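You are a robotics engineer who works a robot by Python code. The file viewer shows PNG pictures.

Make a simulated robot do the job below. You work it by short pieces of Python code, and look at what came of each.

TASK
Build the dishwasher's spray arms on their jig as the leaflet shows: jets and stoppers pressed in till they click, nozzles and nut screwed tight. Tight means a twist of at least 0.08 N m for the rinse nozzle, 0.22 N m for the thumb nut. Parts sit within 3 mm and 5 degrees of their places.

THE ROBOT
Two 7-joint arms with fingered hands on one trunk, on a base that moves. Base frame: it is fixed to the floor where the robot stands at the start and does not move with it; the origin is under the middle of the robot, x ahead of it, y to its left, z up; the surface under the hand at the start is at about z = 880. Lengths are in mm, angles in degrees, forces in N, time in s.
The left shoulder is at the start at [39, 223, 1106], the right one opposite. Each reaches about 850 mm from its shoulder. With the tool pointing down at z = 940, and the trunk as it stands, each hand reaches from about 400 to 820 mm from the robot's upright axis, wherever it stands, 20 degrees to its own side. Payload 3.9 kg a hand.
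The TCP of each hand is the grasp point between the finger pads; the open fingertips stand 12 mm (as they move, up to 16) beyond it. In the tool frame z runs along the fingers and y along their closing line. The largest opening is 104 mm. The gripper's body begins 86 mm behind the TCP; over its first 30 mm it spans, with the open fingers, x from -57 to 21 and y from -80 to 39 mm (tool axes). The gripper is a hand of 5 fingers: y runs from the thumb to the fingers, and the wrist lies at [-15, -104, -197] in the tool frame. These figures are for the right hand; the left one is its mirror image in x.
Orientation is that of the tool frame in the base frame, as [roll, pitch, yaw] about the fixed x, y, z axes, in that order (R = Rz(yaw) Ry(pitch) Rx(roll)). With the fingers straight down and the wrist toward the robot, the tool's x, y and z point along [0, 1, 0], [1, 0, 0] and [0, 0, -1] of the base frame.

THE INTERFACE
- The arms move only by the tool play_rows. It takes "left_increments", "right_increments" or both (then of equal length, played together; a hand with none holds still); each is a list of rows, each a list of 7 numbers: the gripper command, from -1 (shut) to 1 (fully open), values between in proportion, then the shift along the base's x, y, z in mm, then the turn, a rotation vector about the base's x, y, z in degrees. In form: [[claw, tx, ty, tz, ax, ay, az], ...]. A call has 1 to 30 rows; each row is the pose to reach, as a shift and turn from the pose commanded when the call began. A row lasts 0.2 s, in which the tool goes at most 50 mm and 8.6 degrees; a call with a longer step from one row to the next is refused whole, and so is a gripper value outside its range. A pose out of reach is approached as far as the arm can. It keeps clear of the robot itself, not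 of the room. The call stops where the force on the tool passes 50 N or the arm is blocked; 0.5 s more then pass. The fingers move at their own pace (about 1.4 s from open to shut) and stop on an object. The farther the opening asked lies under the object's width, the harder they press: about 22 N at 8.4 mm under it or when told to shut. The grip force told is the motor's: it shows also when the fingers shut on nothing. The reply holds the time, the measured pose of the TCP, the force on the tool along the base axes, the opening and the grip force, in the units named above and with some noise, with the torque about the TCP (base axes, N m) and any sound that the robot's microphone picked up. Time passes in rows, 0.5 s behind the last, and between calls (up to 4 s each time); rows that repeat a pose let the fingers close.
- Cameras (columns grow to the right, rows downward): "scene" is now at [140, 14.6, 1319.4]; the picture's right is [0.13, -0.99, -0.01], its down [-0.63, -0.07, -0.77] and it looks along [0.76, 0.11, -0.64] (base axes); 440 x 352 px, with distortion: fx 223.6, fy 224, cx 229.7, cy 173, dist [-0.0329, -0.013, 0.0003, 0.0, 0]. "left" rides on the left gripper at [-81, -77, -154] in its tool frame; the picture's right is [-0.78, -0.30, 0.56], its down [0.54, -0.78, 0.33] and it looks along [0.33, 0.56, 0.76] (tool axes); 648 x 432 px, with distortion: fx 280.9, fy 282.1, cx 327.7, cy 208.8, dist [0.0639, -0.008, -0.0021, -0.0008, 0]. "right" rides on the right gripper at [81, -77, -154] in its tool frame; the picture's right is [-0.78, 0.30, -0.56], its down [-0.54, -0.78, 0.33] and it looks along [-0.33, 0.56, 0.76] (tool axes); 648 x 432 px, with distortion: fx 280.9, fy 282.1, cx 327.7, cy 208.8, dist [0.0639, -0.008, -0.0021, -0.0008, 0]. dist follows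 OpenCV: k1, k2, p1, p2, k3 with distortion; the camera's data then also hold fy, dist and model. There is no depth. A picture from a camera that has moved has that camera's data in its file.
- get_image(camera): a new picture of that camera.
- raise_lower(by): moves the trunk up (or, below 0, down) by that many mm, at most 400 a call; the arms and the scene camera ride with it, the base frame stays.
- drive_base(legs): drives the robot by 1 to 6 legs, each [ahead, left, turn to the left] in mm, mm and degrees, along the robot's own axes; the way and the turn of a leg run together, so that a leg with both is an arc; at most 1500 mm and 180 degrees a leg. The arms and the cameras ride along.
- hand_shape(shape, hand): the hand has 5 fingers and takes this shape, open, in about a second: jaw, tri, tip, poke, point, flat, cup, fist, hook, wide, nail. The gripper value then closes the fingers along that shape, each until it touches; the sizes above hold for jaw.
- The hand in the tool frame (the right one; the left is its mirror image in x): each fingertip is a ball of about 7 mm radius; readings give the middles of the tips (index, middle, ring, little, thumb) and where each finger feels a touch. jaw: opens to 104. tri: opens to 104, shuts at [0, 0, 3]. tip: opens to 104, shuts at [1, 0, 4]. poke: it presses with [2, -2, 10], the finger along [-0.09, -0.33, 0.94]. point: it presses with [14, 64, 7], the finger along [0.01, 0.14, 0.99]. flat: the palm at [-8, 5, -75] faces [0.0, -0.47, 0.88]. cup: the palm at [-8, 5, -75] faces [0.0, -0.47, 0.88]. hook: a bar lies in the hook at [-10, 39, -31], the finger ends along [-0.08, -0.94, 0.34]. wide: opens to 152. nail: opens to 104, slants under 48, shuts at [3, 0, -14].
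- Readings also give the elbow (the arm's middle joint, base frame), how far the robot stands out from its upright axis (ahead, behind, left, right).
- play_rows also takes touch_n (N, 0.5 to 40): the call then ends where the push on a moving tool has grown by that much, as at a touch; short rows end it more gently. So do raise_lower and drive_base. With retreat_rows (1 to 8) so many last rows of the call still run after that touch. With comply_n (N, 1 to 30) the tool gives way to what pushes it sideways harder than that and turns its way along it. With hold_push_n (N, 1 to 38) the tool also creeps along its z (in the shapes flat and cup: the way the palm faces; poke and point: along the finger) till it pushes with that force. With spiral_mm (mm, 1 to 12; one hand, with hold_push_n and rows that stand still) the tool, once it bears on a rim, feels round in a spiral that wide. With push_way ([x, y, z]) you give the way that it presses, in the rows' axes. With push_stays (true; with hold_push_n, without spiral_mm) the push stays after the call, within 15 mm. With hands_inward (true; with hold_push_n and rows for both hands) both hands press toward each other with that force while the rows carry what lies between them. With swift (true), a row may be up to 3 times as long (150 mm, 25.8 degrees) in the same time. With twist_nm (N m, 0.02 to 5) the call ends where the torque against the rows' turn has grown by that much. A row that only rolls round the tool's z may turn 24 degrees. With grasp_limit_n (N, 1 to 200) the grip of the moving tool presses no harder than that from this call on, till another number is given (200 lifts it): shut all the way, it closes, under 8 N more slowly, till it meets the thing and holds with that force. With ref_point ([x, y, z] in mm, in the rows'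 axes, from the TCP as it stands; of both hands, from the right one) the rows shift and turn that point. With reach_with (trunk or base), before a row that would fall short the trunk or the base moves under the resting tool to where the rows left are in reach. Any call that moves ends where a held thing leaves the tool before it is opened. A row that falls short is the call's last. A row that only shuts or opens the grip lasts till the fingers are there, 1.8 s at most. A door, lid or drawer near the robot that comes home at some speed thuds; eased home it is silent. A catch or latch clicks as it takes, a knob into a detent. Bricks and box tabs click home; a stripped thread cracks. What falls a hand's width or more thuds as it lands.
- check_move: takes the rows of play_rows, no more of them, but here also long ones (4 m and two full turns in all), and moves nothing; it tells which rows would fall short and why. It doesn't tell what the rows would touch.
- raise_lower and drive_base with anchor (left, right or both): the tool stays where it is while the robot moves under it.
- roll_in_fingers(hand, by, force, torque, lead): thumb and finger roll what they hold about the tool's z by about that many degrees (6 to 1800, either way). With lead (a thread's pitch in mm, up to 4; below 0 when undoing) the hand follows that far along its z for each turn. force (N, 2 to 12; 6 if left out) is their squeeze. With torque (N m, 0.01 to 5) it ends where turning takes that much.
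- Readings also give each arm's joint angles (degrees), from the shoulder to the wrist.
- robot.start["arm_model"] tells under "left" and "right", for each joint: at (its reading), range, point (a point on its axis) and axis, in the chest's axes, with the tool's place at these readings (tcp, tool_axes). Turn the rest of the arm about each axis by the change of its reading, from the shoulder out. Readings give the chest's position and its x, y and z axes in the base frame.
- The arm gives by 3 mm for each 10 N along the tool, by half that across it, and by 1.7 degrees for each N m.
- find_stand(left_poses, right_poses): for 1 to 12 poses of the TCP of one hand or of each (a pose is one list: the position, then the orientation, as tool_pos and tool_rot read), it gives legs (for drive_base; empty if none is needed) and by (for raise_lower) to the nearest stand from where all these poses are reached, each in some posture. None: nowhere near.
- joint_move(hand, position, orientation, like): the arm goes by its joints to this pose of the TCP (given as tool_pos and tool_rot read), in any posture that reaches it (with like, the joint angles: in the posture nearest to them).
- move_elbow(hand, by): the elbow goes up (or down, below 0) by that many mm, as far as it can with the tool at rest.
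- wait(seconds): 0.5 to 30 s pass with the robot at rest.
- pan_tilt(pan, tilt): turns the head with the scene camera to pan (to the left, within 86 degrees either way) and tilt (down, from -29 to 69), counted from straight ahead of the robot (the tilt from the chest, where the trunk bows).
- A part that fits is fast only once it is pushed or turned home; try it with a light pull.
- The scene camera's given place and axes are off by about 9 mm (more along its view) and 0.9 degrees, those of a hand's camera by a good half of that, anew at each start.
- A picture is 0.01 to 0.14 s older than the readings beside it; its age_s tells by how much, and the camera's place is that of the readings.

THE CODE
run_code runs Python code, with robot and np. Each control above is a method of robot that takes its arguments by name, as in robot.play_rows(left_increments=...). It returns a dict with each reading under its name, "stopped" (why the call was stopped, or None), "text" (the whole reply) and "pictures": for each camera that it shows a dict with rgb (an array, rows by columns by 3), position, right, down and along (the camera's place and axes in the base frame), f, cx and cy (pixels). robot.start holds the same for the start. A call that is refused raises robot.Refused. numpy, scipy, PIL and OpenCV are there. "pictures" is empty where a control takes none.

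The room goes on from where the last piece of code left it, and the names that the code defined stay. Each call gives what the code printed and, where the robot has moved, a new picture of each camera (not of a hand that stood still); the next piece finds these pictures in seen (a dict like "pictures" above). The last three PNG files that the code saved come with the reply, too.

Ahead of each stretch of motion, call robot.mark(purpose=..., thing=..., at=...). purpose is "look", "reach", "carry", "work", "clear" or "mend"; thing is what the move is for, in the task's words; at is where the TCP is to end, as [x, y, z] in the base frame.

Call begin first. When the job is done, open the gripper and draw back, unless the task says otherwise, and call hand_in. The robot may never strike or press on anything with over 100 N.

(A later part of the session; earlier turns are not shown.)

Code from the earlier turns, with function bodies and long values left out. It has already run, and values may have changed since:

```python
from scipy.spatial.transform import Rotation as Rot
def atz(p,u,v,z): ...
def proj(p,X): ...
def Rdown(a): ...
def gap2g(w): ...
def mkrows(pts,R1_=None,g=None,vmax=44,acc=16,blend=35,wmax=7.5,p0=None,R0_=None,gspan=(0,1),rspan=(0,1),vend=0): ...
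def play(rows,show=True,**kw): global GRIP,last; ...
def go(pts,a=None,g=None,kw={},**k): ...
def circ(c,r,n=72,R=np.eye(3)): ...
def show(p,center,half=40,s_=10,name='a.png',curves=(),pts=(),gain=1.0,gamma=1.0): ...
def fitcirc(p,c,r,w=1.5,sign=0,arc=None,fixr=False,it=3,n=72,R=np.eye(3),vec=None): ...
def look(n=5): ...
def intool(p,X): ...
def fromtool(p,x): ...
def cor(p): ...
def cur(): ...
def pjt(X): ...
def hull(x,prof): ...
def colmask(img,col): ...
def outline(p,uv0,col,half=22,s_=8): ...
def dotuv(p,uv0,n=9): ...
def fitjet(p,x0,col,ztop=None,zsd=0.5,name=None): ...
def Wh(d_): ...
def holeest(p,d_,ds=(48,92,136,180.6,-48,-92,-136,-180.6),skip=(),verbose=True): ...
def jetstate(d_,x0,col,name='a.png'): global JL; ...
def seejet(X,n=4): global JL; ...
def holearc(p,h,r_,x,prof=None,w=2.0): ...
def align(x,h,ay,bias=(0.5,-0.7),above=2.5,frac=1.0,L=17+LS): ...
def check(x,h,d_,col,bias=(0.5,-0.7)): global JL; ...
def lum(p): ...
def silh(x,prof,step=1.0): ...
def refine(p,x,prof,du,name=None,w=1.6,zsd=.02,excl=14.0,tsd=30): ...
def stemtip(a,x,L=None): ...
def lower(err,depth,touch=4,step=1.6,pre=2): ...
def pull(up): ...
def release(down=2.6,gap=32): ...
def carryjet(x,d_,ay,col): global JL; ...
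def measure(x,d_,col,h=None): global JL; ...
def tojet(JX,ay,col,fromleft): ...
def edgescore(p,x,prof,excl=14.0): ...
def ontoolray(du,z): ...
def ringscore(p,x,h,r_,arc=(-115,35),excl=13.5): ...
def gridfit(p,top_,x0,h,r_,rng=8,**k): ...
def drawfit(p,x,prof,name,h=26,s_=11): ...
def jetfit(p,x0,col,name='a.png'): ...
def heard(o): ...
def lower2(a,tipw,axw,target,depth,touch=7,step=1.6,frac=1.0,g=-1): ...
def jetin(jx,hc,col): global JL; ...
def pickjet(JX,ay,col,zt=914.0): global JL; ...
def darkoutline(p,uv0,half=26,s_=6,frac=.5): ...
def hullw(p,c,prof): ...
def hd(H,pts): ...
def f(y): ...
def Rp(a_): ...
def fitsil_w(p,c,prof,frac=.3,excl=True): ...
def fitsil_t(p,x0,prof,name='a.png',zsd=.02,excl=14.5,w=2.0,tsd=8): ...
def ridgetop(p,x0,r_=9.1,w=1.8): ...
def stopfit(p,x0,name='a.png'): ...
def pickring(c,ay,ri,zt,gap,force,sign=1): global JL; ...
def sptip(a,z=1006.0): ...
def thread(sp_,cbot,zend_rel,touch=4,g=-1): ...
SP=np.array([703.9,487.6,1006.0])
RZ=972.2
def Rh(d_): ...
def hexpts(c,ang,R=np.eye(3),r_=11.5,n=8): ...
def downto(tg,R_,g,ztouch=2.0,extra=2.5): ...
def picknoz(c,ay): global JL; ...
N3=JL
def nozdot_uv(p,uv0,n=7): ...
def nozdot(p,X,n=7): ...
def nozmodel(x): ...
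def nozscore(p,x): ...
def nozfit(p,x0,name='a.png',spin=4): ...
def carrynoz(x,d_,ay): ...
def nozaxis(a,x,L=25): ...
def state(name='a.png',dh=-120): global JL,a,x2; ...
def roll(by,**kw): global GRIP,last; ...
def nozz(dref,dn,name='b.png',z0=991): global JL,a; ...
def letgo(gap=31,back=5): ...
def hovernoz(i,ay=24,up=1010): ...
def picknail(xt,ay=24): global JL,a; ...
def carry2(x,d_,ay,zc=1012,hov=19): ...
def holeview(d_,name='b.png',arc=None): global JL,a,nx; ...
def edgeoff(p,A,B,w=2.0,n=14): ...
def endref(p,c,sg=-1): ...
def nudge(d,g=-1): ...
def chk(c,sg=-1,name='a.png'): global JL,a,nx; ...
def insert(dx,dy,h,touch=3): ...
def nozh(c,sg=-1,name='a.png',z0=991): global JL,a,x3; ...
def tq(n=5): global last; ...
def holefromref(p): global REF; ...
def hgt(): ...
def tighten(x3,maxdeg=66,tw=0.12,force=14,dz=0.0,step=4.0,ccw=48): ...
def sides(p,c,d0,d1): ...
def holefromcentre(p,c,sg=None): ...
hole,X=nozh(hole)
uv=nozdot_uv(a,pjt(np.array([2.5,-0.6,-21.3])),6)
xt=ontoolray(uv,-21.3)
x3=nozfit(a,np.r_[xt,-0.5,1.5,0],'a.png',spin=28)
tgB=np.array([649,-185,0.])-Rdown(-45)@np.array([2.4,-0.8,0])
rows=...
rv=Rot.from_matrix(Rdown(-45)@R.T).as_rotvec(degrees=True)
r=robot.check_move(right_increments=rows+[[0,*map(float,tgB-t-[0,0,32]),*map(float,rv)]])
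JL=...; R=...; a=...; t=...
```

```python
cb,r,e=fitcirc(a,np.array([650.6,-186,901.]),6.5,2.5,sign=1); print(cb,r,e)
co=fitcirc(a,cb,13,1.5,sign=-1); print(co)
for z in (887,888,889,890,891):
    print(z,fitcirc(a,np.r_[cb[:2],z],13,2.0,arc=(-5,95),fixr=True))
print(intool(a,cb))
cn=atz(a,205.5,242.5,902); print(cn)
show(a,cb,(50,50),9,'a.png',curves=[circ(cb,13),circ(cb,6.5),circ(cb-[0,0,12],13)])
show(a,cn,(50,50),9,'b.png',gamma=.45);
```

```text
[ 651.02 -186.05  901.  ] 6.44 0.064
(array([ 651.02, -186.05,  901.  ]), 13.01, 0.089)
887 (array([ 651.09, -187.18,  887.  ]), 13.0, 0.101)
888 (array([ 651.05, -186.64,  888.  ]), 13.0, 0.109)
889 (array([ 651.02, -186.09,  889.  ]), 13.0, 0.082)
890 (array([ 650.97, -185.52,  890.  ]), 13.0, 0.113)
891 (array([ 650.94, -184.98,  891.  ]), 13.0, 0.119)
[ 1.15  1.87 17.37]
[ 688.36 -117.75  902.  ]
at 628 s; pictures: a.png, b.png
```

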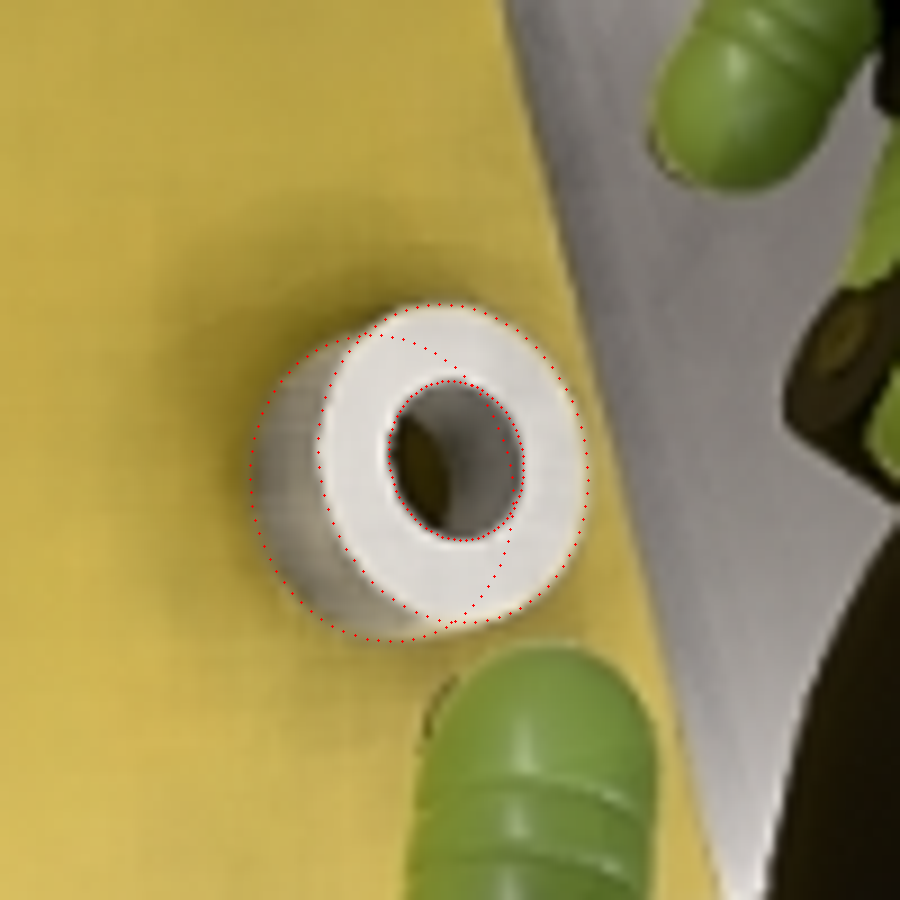

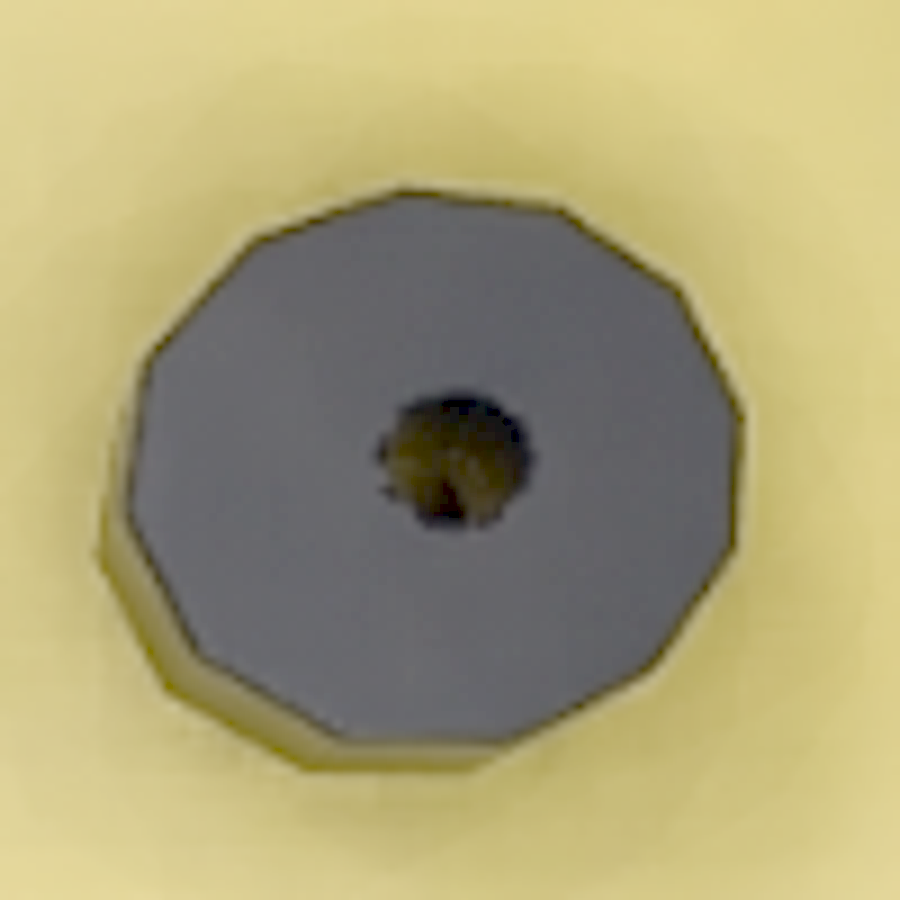

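```python
def picknailring(c,ri,ay,zt,gap,force,sign=1,tx=(2.5,-0.7),touch=2.5):
    global JL,a
    e=intool(a,c); t,R=cur(); d=a['TR']@np.array([e[0]-tx[0],e[1]-tx[1],0]); tg=t+d; tg[2]=zt+(t[2]-a['T'][2])*0.5
    o=downto(tg,Rdown(ay),gap2g(gap),touch,0.5)
    JL=look(3); a=cor(JL); c2,r2,er=fitcirc(a,c,ri,2.5,sign=sign); e=intool(a,c2); print('down',a['T'],c2,r2,er,e)
    if abs(r2-ri)>.4 or er>.2 or abs(e[0]-tx[0])>3 or abs(e[1]-tx[1])>3: print('CHECK'); return None
    d=a['TR']@np.array([e[0]-tx[0],e[1]-tx[1],0])*0.7; d[2]=float(np.clip((zt-a['T'][2])*.7,-2,1.5))
    o=play([[gap2g(gap-6),*d,0,0,0],[gap2g(gap-12),*d,0,0,0]]+[[-1,*d,0,0,0]]*3,grasp_limit_n=force)
    JL=look(3); a=cor(JL); c2,r2,er=fitcirc(a,c2,ri,2.5,sign=sign); e=intool(a,c2); print('held',a['T'],c2,r2,er,e)
    show(a,c2,(45,45),10,'a.png',curves=[circ(c2,ri)])
    return e
bx=picknailring(cb,6.5,-45,885.3,38,9)
```

```text
time: 629.9 | tool_pos: [648.2, -188.7, 884.4] | tool_rot: [179.9, 0.1, 45.0] | wrist_force: [1.0, 0.1, 0.0] | ft_torque: [-0.04, 0.0, -0.01] | finger_gap: 39.2 | gripper_force: 0.0 | shape: nail | fingertips: [[2.6, 26.0, -13.3], [-7.9, -3.8, -46.6], [-25.2, -6.5, -54.6], [-36.2, -8.7, -61.4], [1.7, -27.5, -14.3]] | joint angles: [85.1, 126.4, -91.3, 115.1, 55.0, -65.0, 74.7] | elbow: [277.5, -193.0, 1141.3] | right joints allow a turn about the tool's z of: [120.0, -180.0]
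down [ 648.26 -188.64  884.15] [ 650.17 -185.3   901.  ] 6.45 0.061 [  3.67  -0.99 -16.86]
time: 632.4 | tool_pos: [649.3, -188.7, 885.9] | tool_rot: [179.9, 0.1, 45.0] | wrist_force: [-0.8, 0.6, 1.5] | mean force: [0.1, 0.01, 0.33] | ft_torque: [0.0, 0.04, 0.01] | finger_gap: 19.8 | gripper_force: 8.6 | shape: nail | fingertips: [[2.7, 17.0, -14.2], [-8.3, -2.7, -56.2], [-24.4, -6.9, -61.7], [-35.3, -8.6, -69.5], [3.2, -17.6, -15.3]] | touch: [[-0.4, 11.9, -10.5], -, -, -, [0.8, -12.4, -12.7]] | joint angles: [85.1, 126.4, -91.1, 115.1, 55.2, -65.1, 74.6] | elbow: [277.5, -193.0, 1141.3] | right joints allow a turn about the tool's z of: [120.0, -180.0]
held [ 649.08 -189.01  885.71] [ 651.16 -185.93  901.  ] 6.49 0.055 [  3.61  -0.68 -15.3 ]
at 632 s; pictures: scene, right, a.png
```

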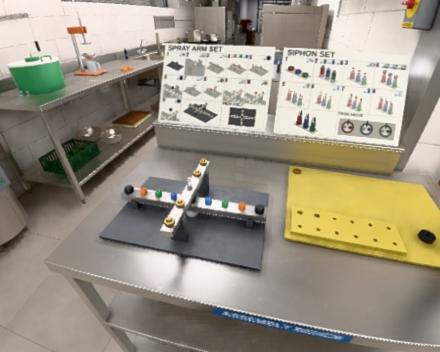

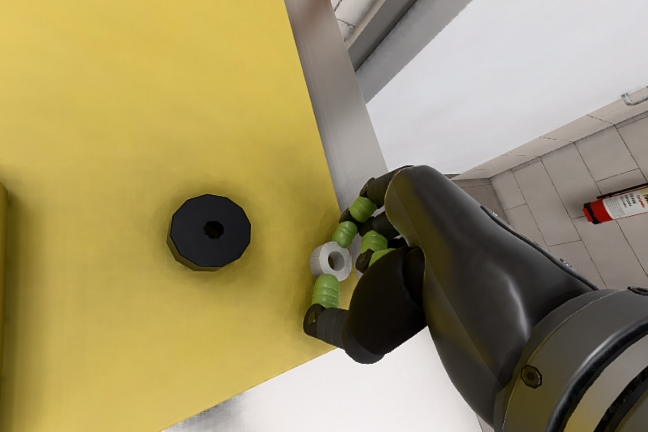

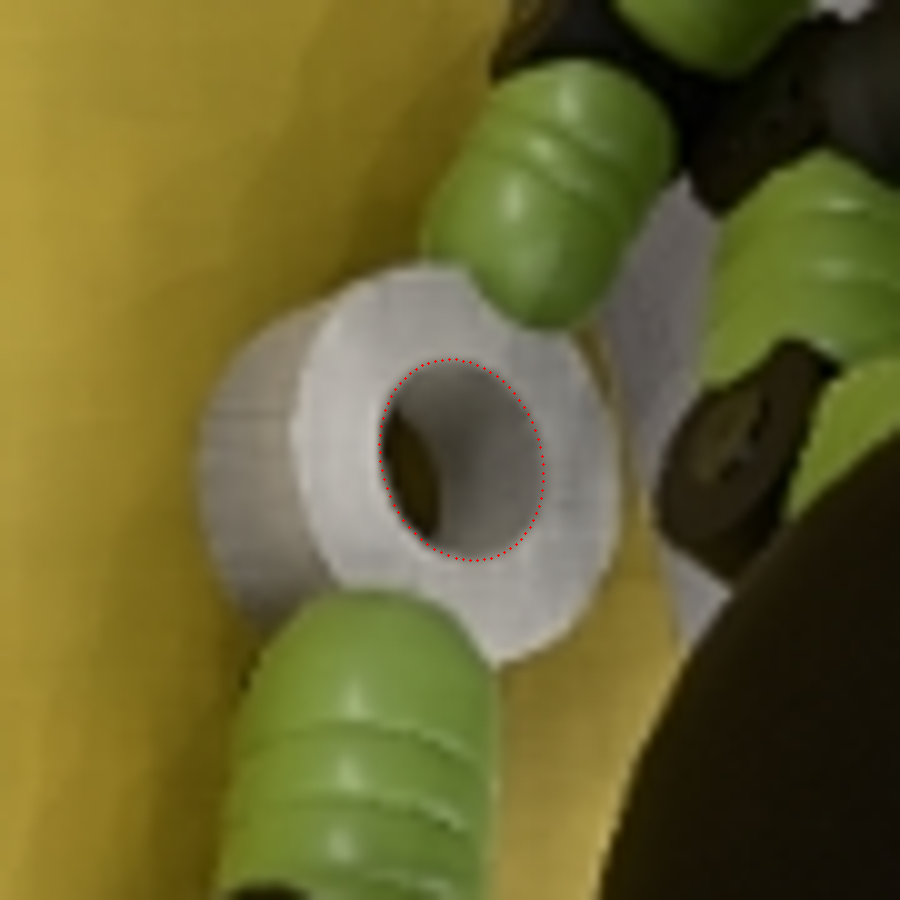

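```python
B6=JL
robot.mark(purpose='carry',thing='small white bush',at=[706,485,969])
o=play([[-1,0,0,float(z),0,0,0] for z in (6,14,24,32)])
JL=look(3); a=cor(JL); c2,r2,er=fitcirc(a,fromtool(a,bx),6.5,2.5,sign=1); print(intool(a,c2),r2,er, fitcirc(a,c2,13,1.5,arc=(-10,100)))
show(a,c2,(45,45),10,'a.png',curves=[circ(c2,6.5),circ(c2,13),circ(c2-[0,0,12],13)]);
```

```text
time: 633.6 | tool_pos: [649.0, -190.0, 918.4] | tool_rot: [179.9, 0.1, 45.0] | wrist_force: [-0.4, -0.9, 0.3] | ft_torque: [-0.01, -0.04, 0.0] | finger_gap: 19.6 | gripper_force: 8.2 | shape: nail | fingertips: [[2.7, 17.0, -14.2], [-8.0, -2.4, -59.0], [-24.9, -5.3, -64.4], [-37.0, -4.8, -70.8], [2.1, -17.6, -14.8]] | touch: [[-0.5, 11.8, -10.1], -, -, -, [0.4, -13.1, -11.3]] | joint angles: [84.1, 127.4, -84.7, 115.3, 59.5, -68.8, 71.0] | elbow: [272.4, -193.4, 1147.4] | right joints allow a turn about the tool's z of: [120.0, -160.0]
[  3.33  -0.58 -15.3 ] 6.5 0.061 (array([ 650.81, -187.31,  933.87]), 12.74, 0.106)
at 634 s; pictures: scene, right, a.png
```

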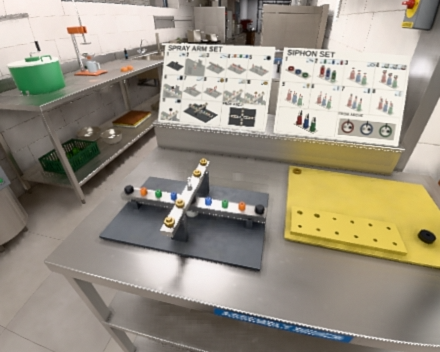

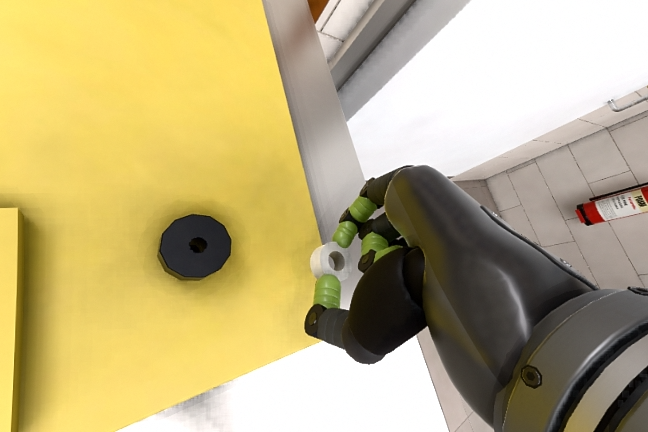

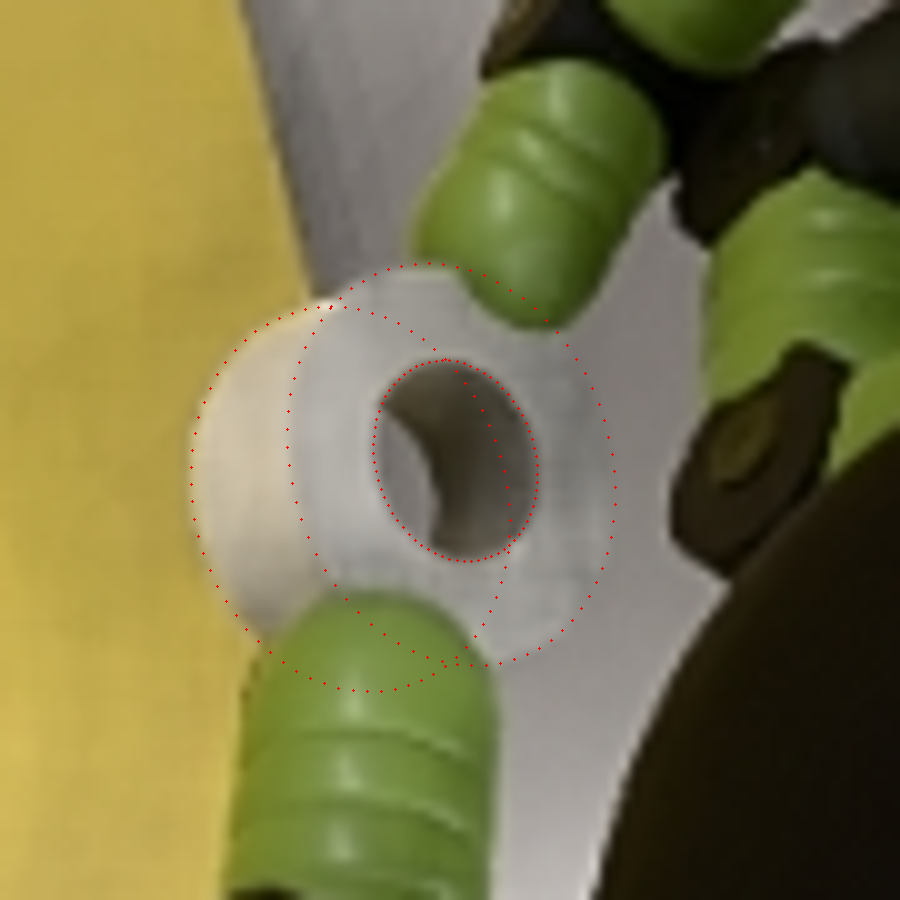

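```python
bx=intool(a,c2); AY=55
tg=np.r_[SP[:2],0]-Rdown(AY)@np.r_[bx[:2],0]; tg[2]=1028; t,R=cur()
o=go([[t[0]+8,t[1]+90,1036],[tg[0]-2,tg[1]-60,1036],tg],AY,blend=[80,30],rspan=(.08,.88))
JL=look(4); a=cor(JL); c2,r2,er=fitcirc(a,fromtool(a,bx),6.5,2.0,sign=0); bx=intool(a,c2); print(a['T'],c2,bx,r2,er)
show(a,np.r_[SP[:2],1000],(50,50),9,'a.png',curves=[circ(c2,6.5),circ(c2,13),circ(c2-[0,0,12],13),circ(np.r_[SP[:2],1006],4),circ(np.r_[SP[:2],RZ],6.7)])
show(a,np.r_[SP[:2],1000],(50,50),9,'b.png');
```

```text
time: 638.6 | tool_pos: [706.7, 488.1, 1028.4] | tool_rot: [-179.7, 0.1, 145.0] | wrist_force: [0.1, -1.1, 0.9] | ft_torque: [0.0, 0.02, -0.04] | finger_gap: 19.6 | gripper_force: 8.5 | shape: nail | fingertips: [[2.7, 17.0, -14.2], [-8.0, -2.4, -59.0], [-24.9, -5.3, -64.4], [-37.0, -4.8, -70.8], [2.1, -17.6, -14.8]] | touch: [[-0.8, 11.4, -11.1], -, -, -, [0.1, -12.1, -11.8]] | joint angles: [90.7, 33.9, -61.4, 92.6, 68.4, -83.8, 28.1] | elbow: [622.6, 122.5, 1092.2] | right joints allow a turn about the tool's z of: [140.0, -100.0]
[ 706.34  487.86 1027.36] [ 703.55  489.54 1042.66] [  3.25  -0.29 -15.3 ] 6.51 0.045
at 639 s; pictures: scene, right, a.png, b.png
```

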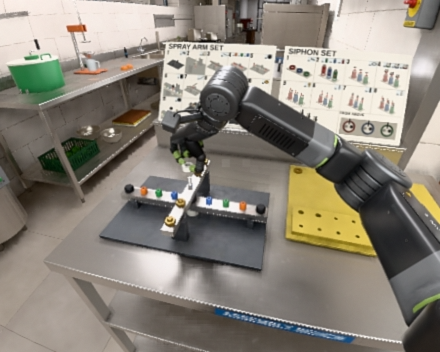

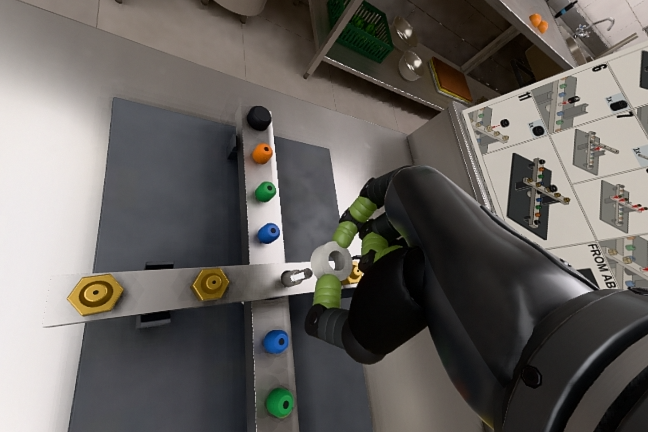

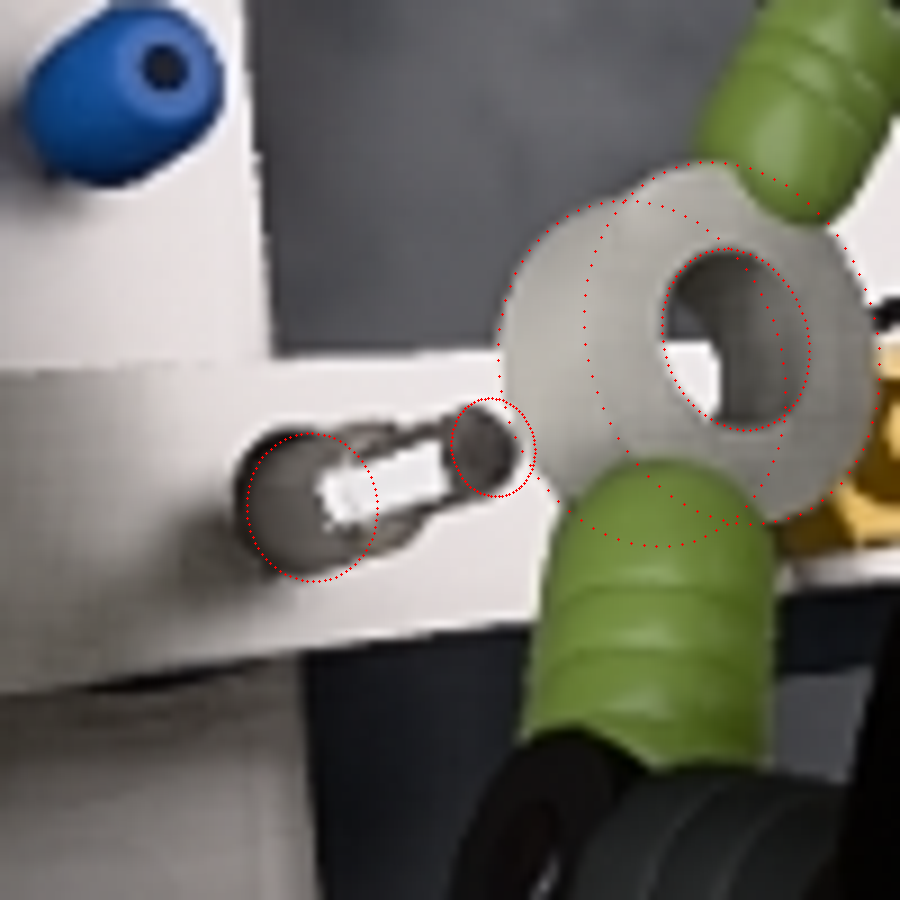

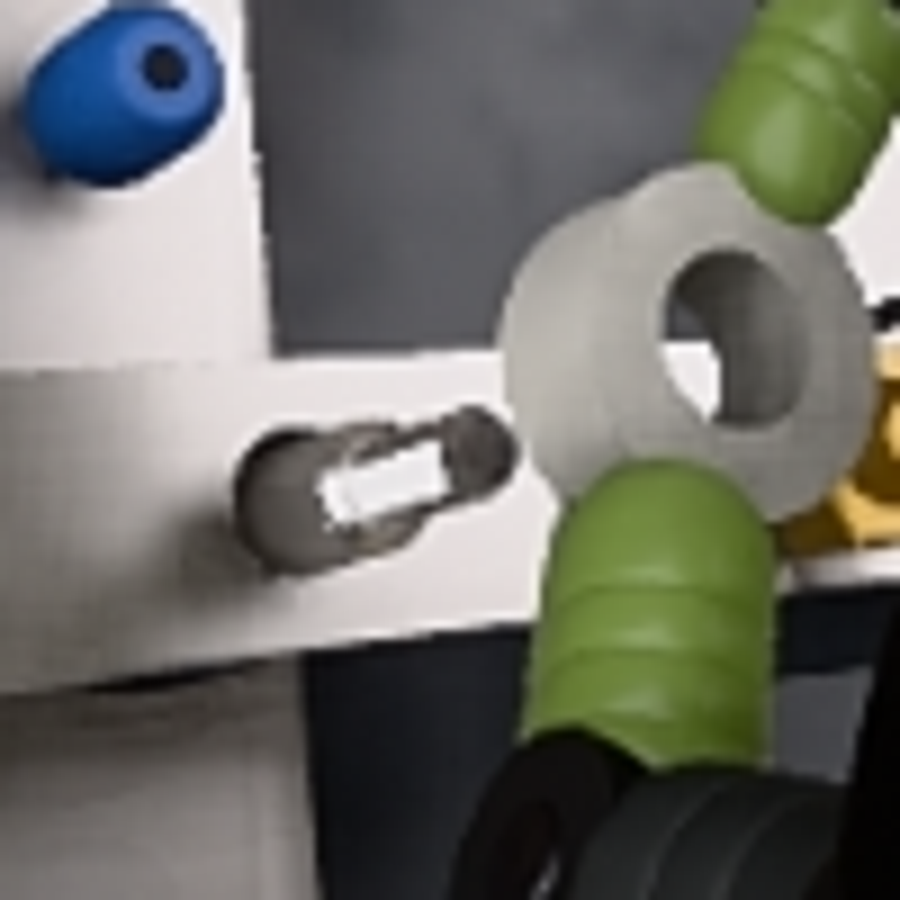

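```python
for z in (1004,1005,1006): 
    c0=atz(a,*(proj(a,np.r_[SP[:2],1006])[0]+[-1.7,0.3]),z); print(z,fitcirc(a,c0,3.6,1.0,sign=1,arc=(-110,110)))
print(fitcirc(a,np.array([702.8,487.8,RZ]),6.7,1.2,sign=1,arc=(80,280)))
print(SP)
ax_=np.array([703.0,487.5])
show(a,np.r_[SP[:2],990],(22,16),22,'a.png',curves=[circ(np.r_[ax_,1005.5],3.7),circ(np.r_[ax_,984],6),circ(np.r_[ax_,RZ],6)]);
show(a,np.r_[SP[:2],990],(22,16),22,'b.png');
```

```text
1004 (array([ 703.13,  487.58, 1004.  ]), 3.91, 0.108)
1005 (array([ 702.55,  487.46, 1005.  ]), 3.87, 0.095)
1006 (array([ 701.94,  487.41, 1006.  ]), 3.88, 0.12)
(array([702.55, 488.29, 972.2 ]), 6.83, 0.061)
[ 703.9  487.6 1006. ]
at 639 s; pictures: a.png, b.png
```

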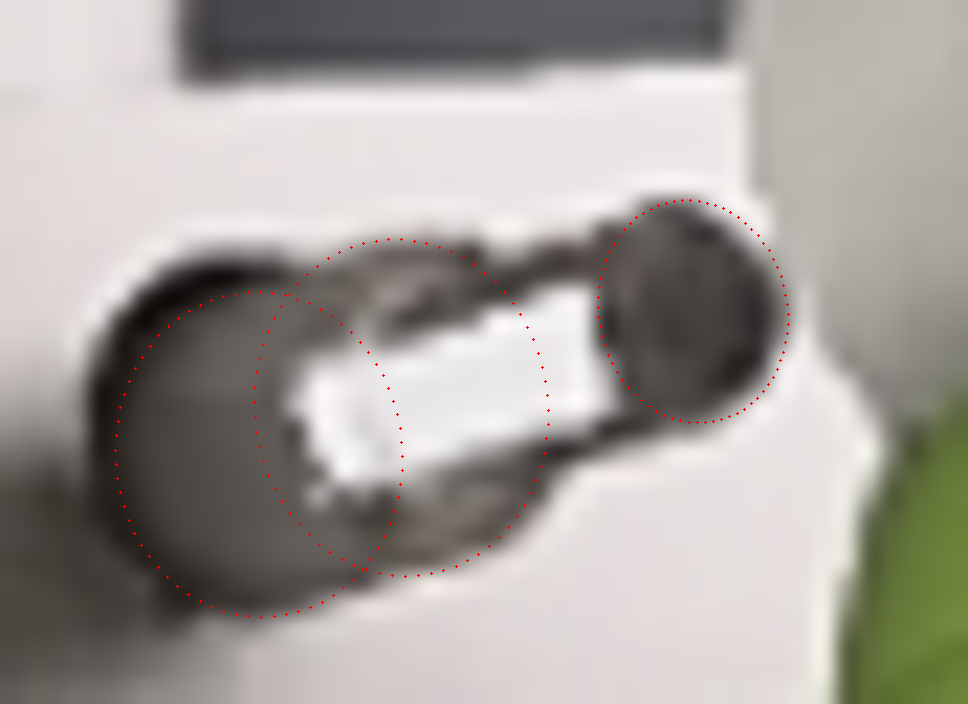

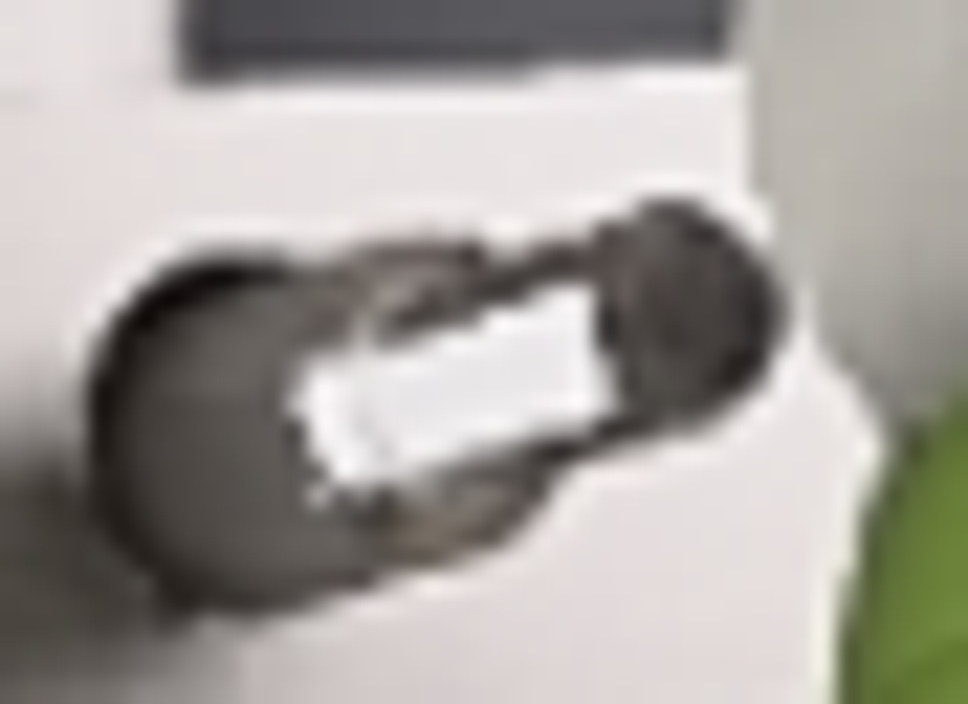

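```python
SPn=np.array([702.8,487.5,1004.7])
o=thread(SPn,c2-[0,0,12],-39.5,touch=3)
JL=look(4); a=cor(JL); c2,r2,er=fitcirc(a,fromtool(a,bx),13,1.2,sign=0,arc=(-70,20),fixr=True); c2=fromtool(a,bx); print(a['T'],c2)
show(a,c2,(28,28),16,'a.png',curves=[circ(c2,6.5),circ(SPn,3.7)])
show(a,c2,(28,28),16,'b.png');
```

```text
time: 640.9 | tool_pos: [706.5, 486.0, 986.8] | tool_rot: [-179.6, 0.1, 145.0] | wrist_force: [0.4, 1.2, -0.9] | ft_torque: [0.02, -0.05, 0.0] | finger_gap: 19.6 | gripper_force: 8.9 | shape: nail | fingertips: [[2.7, 17.0, -14.2], [-8.0, -2.4, -59.0], [-24.9, -5.3, -64.4], [-37.0, -4.8, -70.8], [2.1, -17.6, -14.8]] | touch: [[0.5, 12.3, -10.9], -, -, -, [0.6, -12.4, -11.7]] | joint angles: [86.0, 35.5, -62.4, 95.3, 65.5, -80.4, 29.0] | elbow: [619.2, 109.8, 1070.2] | right joints allow a turn about the tool's z of: [150.0, -110.0]
[706.46 485.74 986.66] [ 703.68  487.45 1001.96]
at 641 s; pictures: scene, right, a.png, b.png
```

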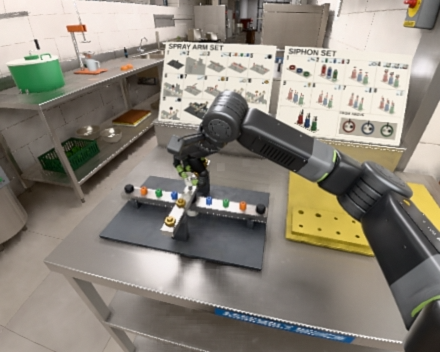

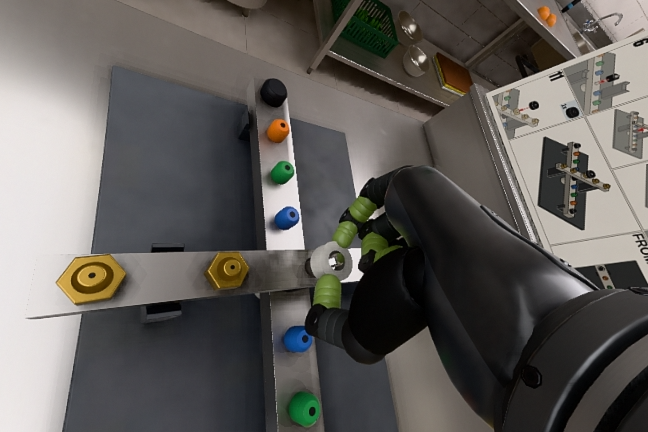

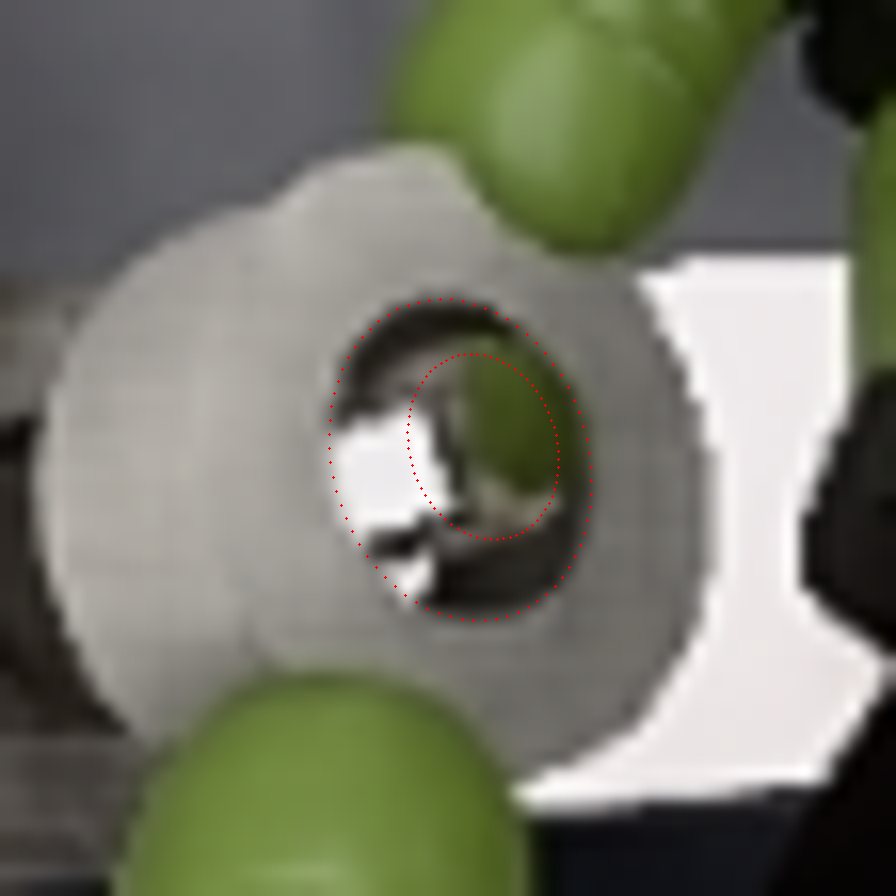

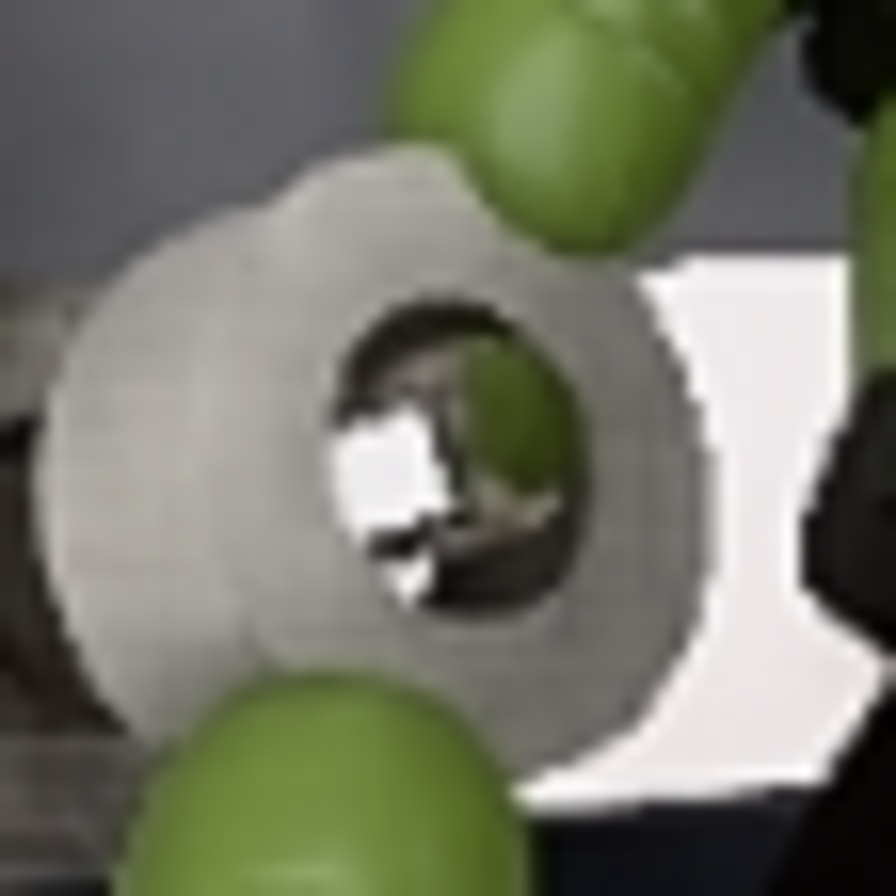

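```python
o=play([[-1,0.1,0.3,float(z),0,0,0] for z in (-2.5,-5,-8,-12,-15,-17,-19,-20.5,-22)],touch_n=3)
JL=look(4); a=cor(JL); c2=fromtool(a,bx); print(a['T'],c2)
show(a,c2,(40,40),11,'a.png',curves=[circ(c2,6.5),circ(c2-[0,0,12],13)]);
```

```text
time: 643.3 | tool_pos: [705.9, 484.8, 969.4] | tool_rot: [-179.6, 0.1, 145.0] | wrist_force: [-0.7, 0.7, 0.1] | ft_torque: [0.02, 0.04, 0.01] | finger_gap: 19.6 | gripper_force: 8.8 | shape: nail | fingertips: [[2.7, 17.0, -14.2], [-8.0, -2.4, -59.0], [-24.9, -5.3, -64.4], [-37.0, -4.8, -70.8], [2.0, -16.2, -15.9]] | touch: [[0.7, 11.6, -11.6], -, -, -, [0.8, -12.7, -14.2]] | joint angles: [84.0, 35.9, -62.8, 95.9, 64.0, -78.8, 29.3] | elbow: [618.7, 111.0, 1062.1] | right joints allow a turn about the tool's z of: [150.0, -110.0] | stopped in row 9 (right hand): the force on the tool changed by as much as was asked; the commanded pose now lies on the row's line, as far along as the tool got
[705.75 484.95 969.08] [702.96 486.66 984.38]
at 643 s; pictures: scene, right, a.png
```

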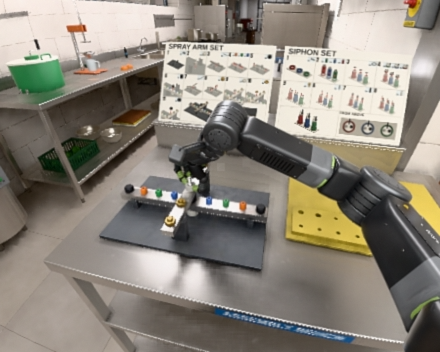

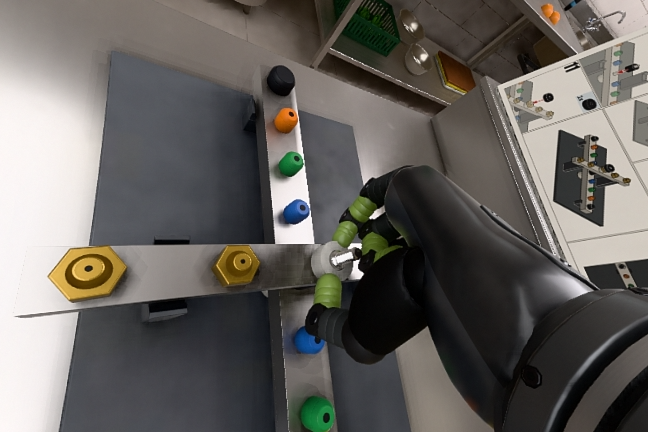

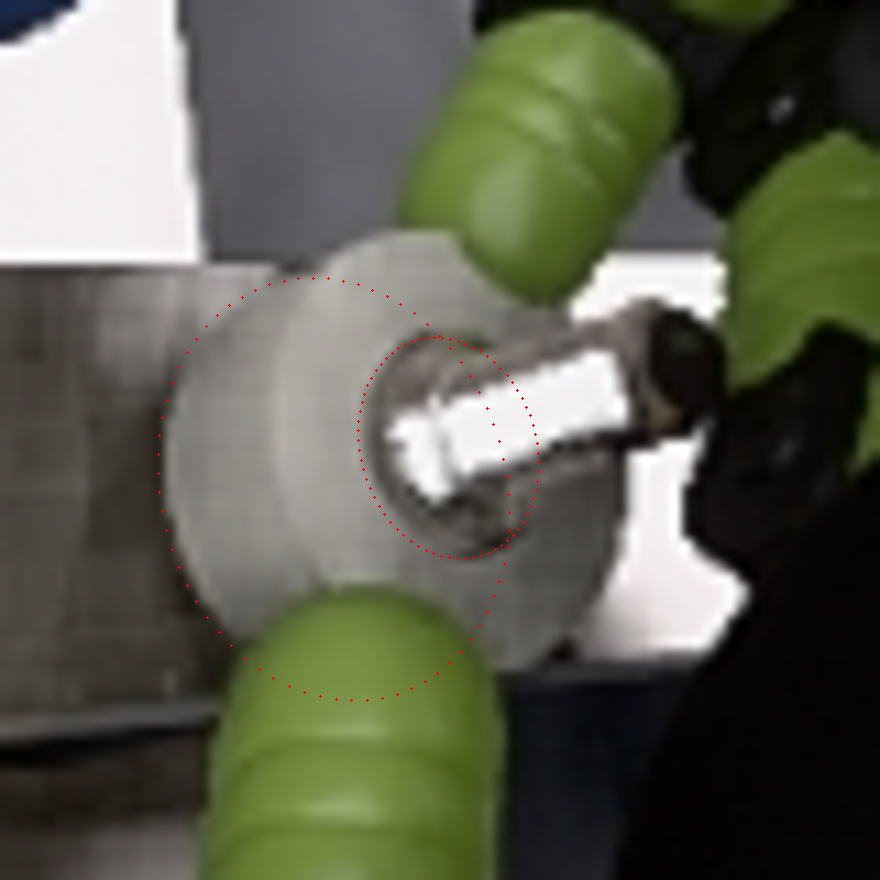

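```python
for nme in ('N3','N4','N1'):
    q=cor(globals()[nme]); uv=proj(q,np.array([947,171,893.]))[0]; print(nme,q['T'],uv)
q=cor(N3)
cw=fitcirc(q,np.array([947,171,893.]),4.3,3,sign=1); print(cw); cw=fitcirc(q,cw[0],cw[1],1.2,sign=1); print(cw)
wall=np.array([[988+0.082*(y+170),y,880] for y in np.arange(0,300,6)]); wall2=wall+[0,0,110]
show(q,cw[0],(70,70),7,'a.png',curves=[circ(cw[0],cw[1]),circ(cw[0],12),wall,wall2])
show(q,cw[0],(22,22),20,'b.png',curves=[circ(cw[0],12),circ(cw[0]-[0,0,4],12)])
t,R=cur()
for ay in (-5,10,25):
    tg=np.array([947,171,0.])-Rdown(ay)@np.array([2.5,-0.7,0]); tg[2]=881; rv=Rot.from_matrix(Rdown(ay)@R.T).as_rotvec(degrees=True)
    r=robot.check_move(right_increments=[[0,0,0,55.,0,0,0],[0,*map(float,tg-t+[0,0,120]),*map(float,rv)],[0,*map(float,tg-t),*map(float,rv)]]); print(ay,r['text'][:250])
```

```text
N3 [723.49 105.44 930.62] [385.81 122.2 ]
N4 [705.4  -27.37 931.63] [329.36  31.43]
N1 [721.75 106.88 935.4 ] [378.45 128.7 ]
(array([950.62, 172.07, 893.  ]), 2.36, 0.129)
(array([950.6 , 171.64, 893.  ]), 2.27, 0.177)
-5 every row is in reach
right fingertips at the last pose, as now bent (base frame): [[966.0, 170.0, 896.0], [946.0, 161.0, 941.0], [941.0, 145.0, 947.0], [940.0, 133.0, 953.0], [932.0, 173.0, 898.0]]
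10 every row is in reach
right fingertips at the last pose, as now bent (base frame): [[965.0, 175.0, 896.0], [948.0, 161.0, 941.0], [948.0, 144.0, 947.0], [950.0, 132.0, 953.0], [932.0, 168.0, 898.0]]
25 every row is in reach
right fingertips at the last pose, as now bent (base frame): [[964.0, 179.0, 896.0], [951.0, 161.0, 941.0], [955.0, 145.0, 947.0], [960.0, 134.0, 953.0], [933.0, 164.0, 898.0]]
at 643 s; pictures: scene, a.png, b.png
```

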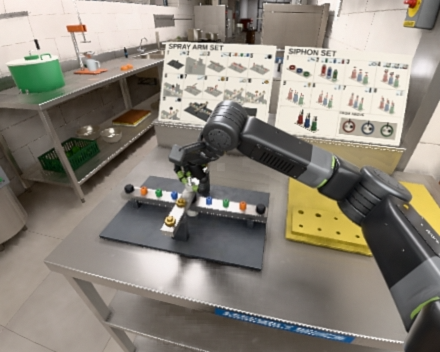

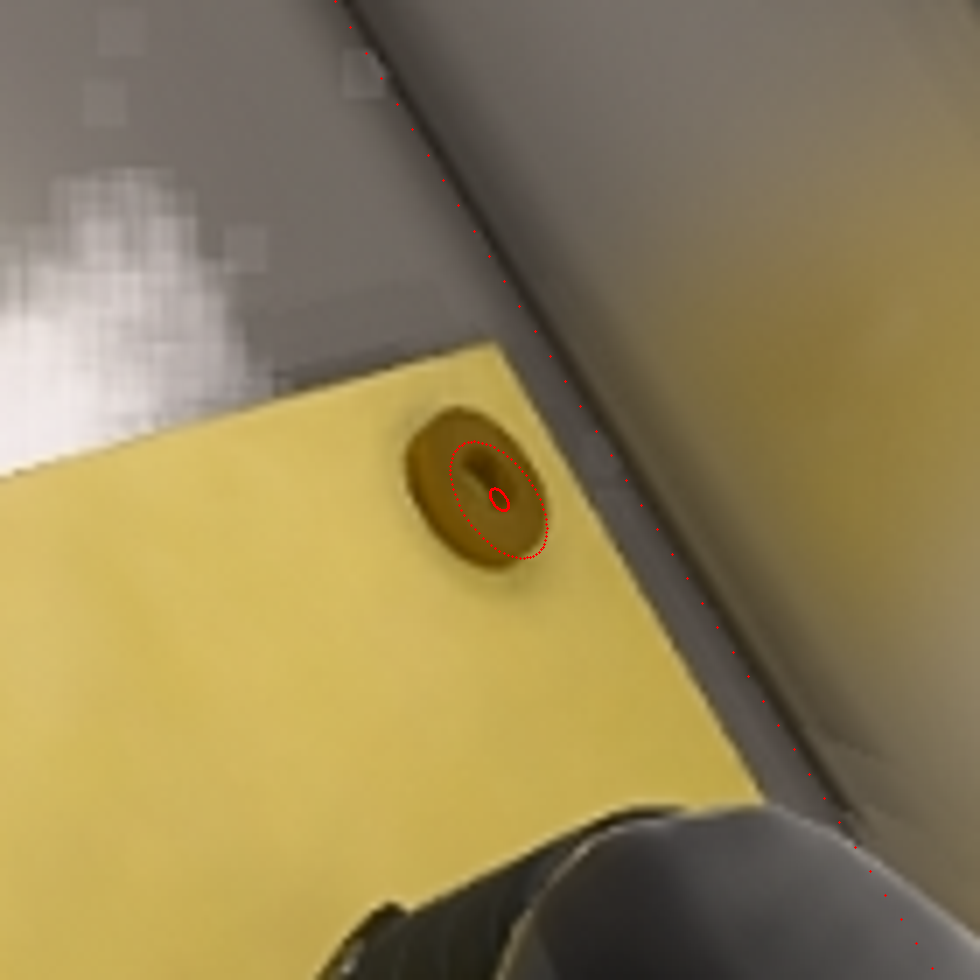

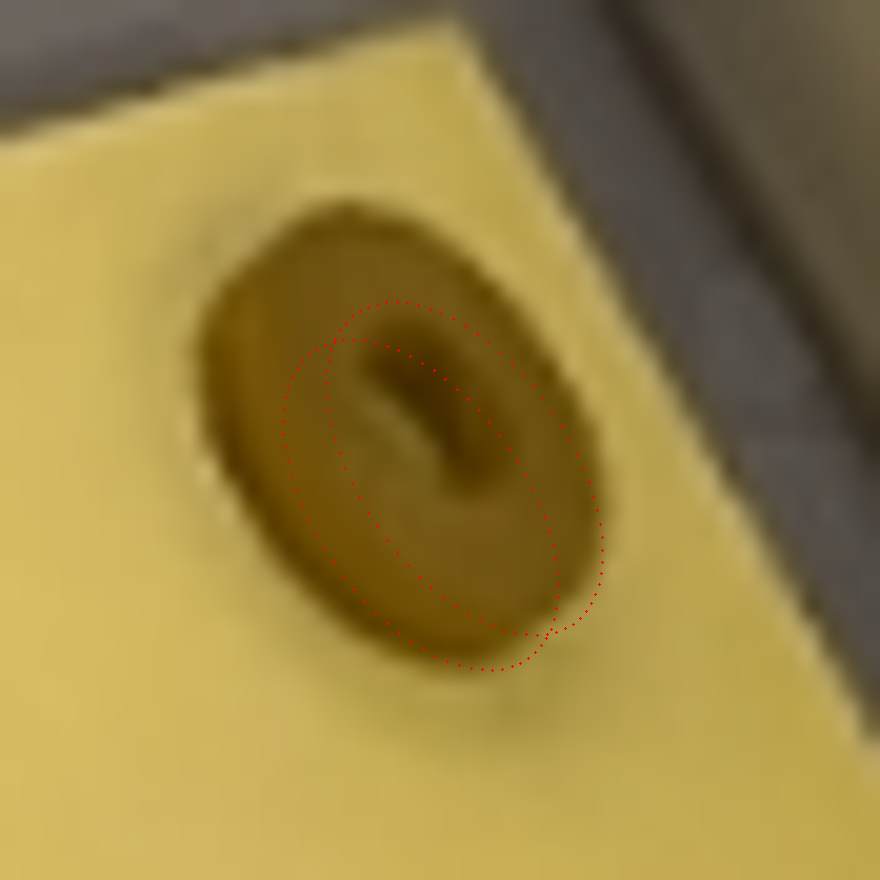

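```python
for nme in ('N3','N1','N4'):
    q=cor(globals()[nme])
    c0=np.array([947,175,895.])
    if nme=='N4': c0=atz(q,329,26.5,895)
    tp=fitcirc(q,c0,15,4,sign=1,arc=(-70,100)); tp=fitcirc(q,tp[0],15,1.5,sign=1,arc=(-70,100),fixr=True)
    bt=fitcirc(q,np.r_[tp[0][:2],889],15,3,sign=1,arc=(120,270),fixr=True)
    print(nme,tp,bt)
    if nme=='N3': show(q,tp[0],(22,22),20,'b.png',curves=[circ(tp[0],15),circ(tp[0],4.5),circ(bt[0],15)]); cw=tp[0]
```

```text
N3 (array([948.04, 175.38, 895.  ]), 15.0, 0.142) (array([948.47, 175.62, 889.  ]), 15.0, 0.113)
N1 (array([948.28, 175.84, 895.  ]), 15.0, 0.213) (array([948.9 , 175.86, 889.  ]), 15.0, 0.197)
N4 (array([948.2 , 175.88, 895.  ]), 15.0, 0.158) (array([948.69, 176.03, 889.  ]), 15.0, 0.157)
at 643 s; pictures: b.png
```

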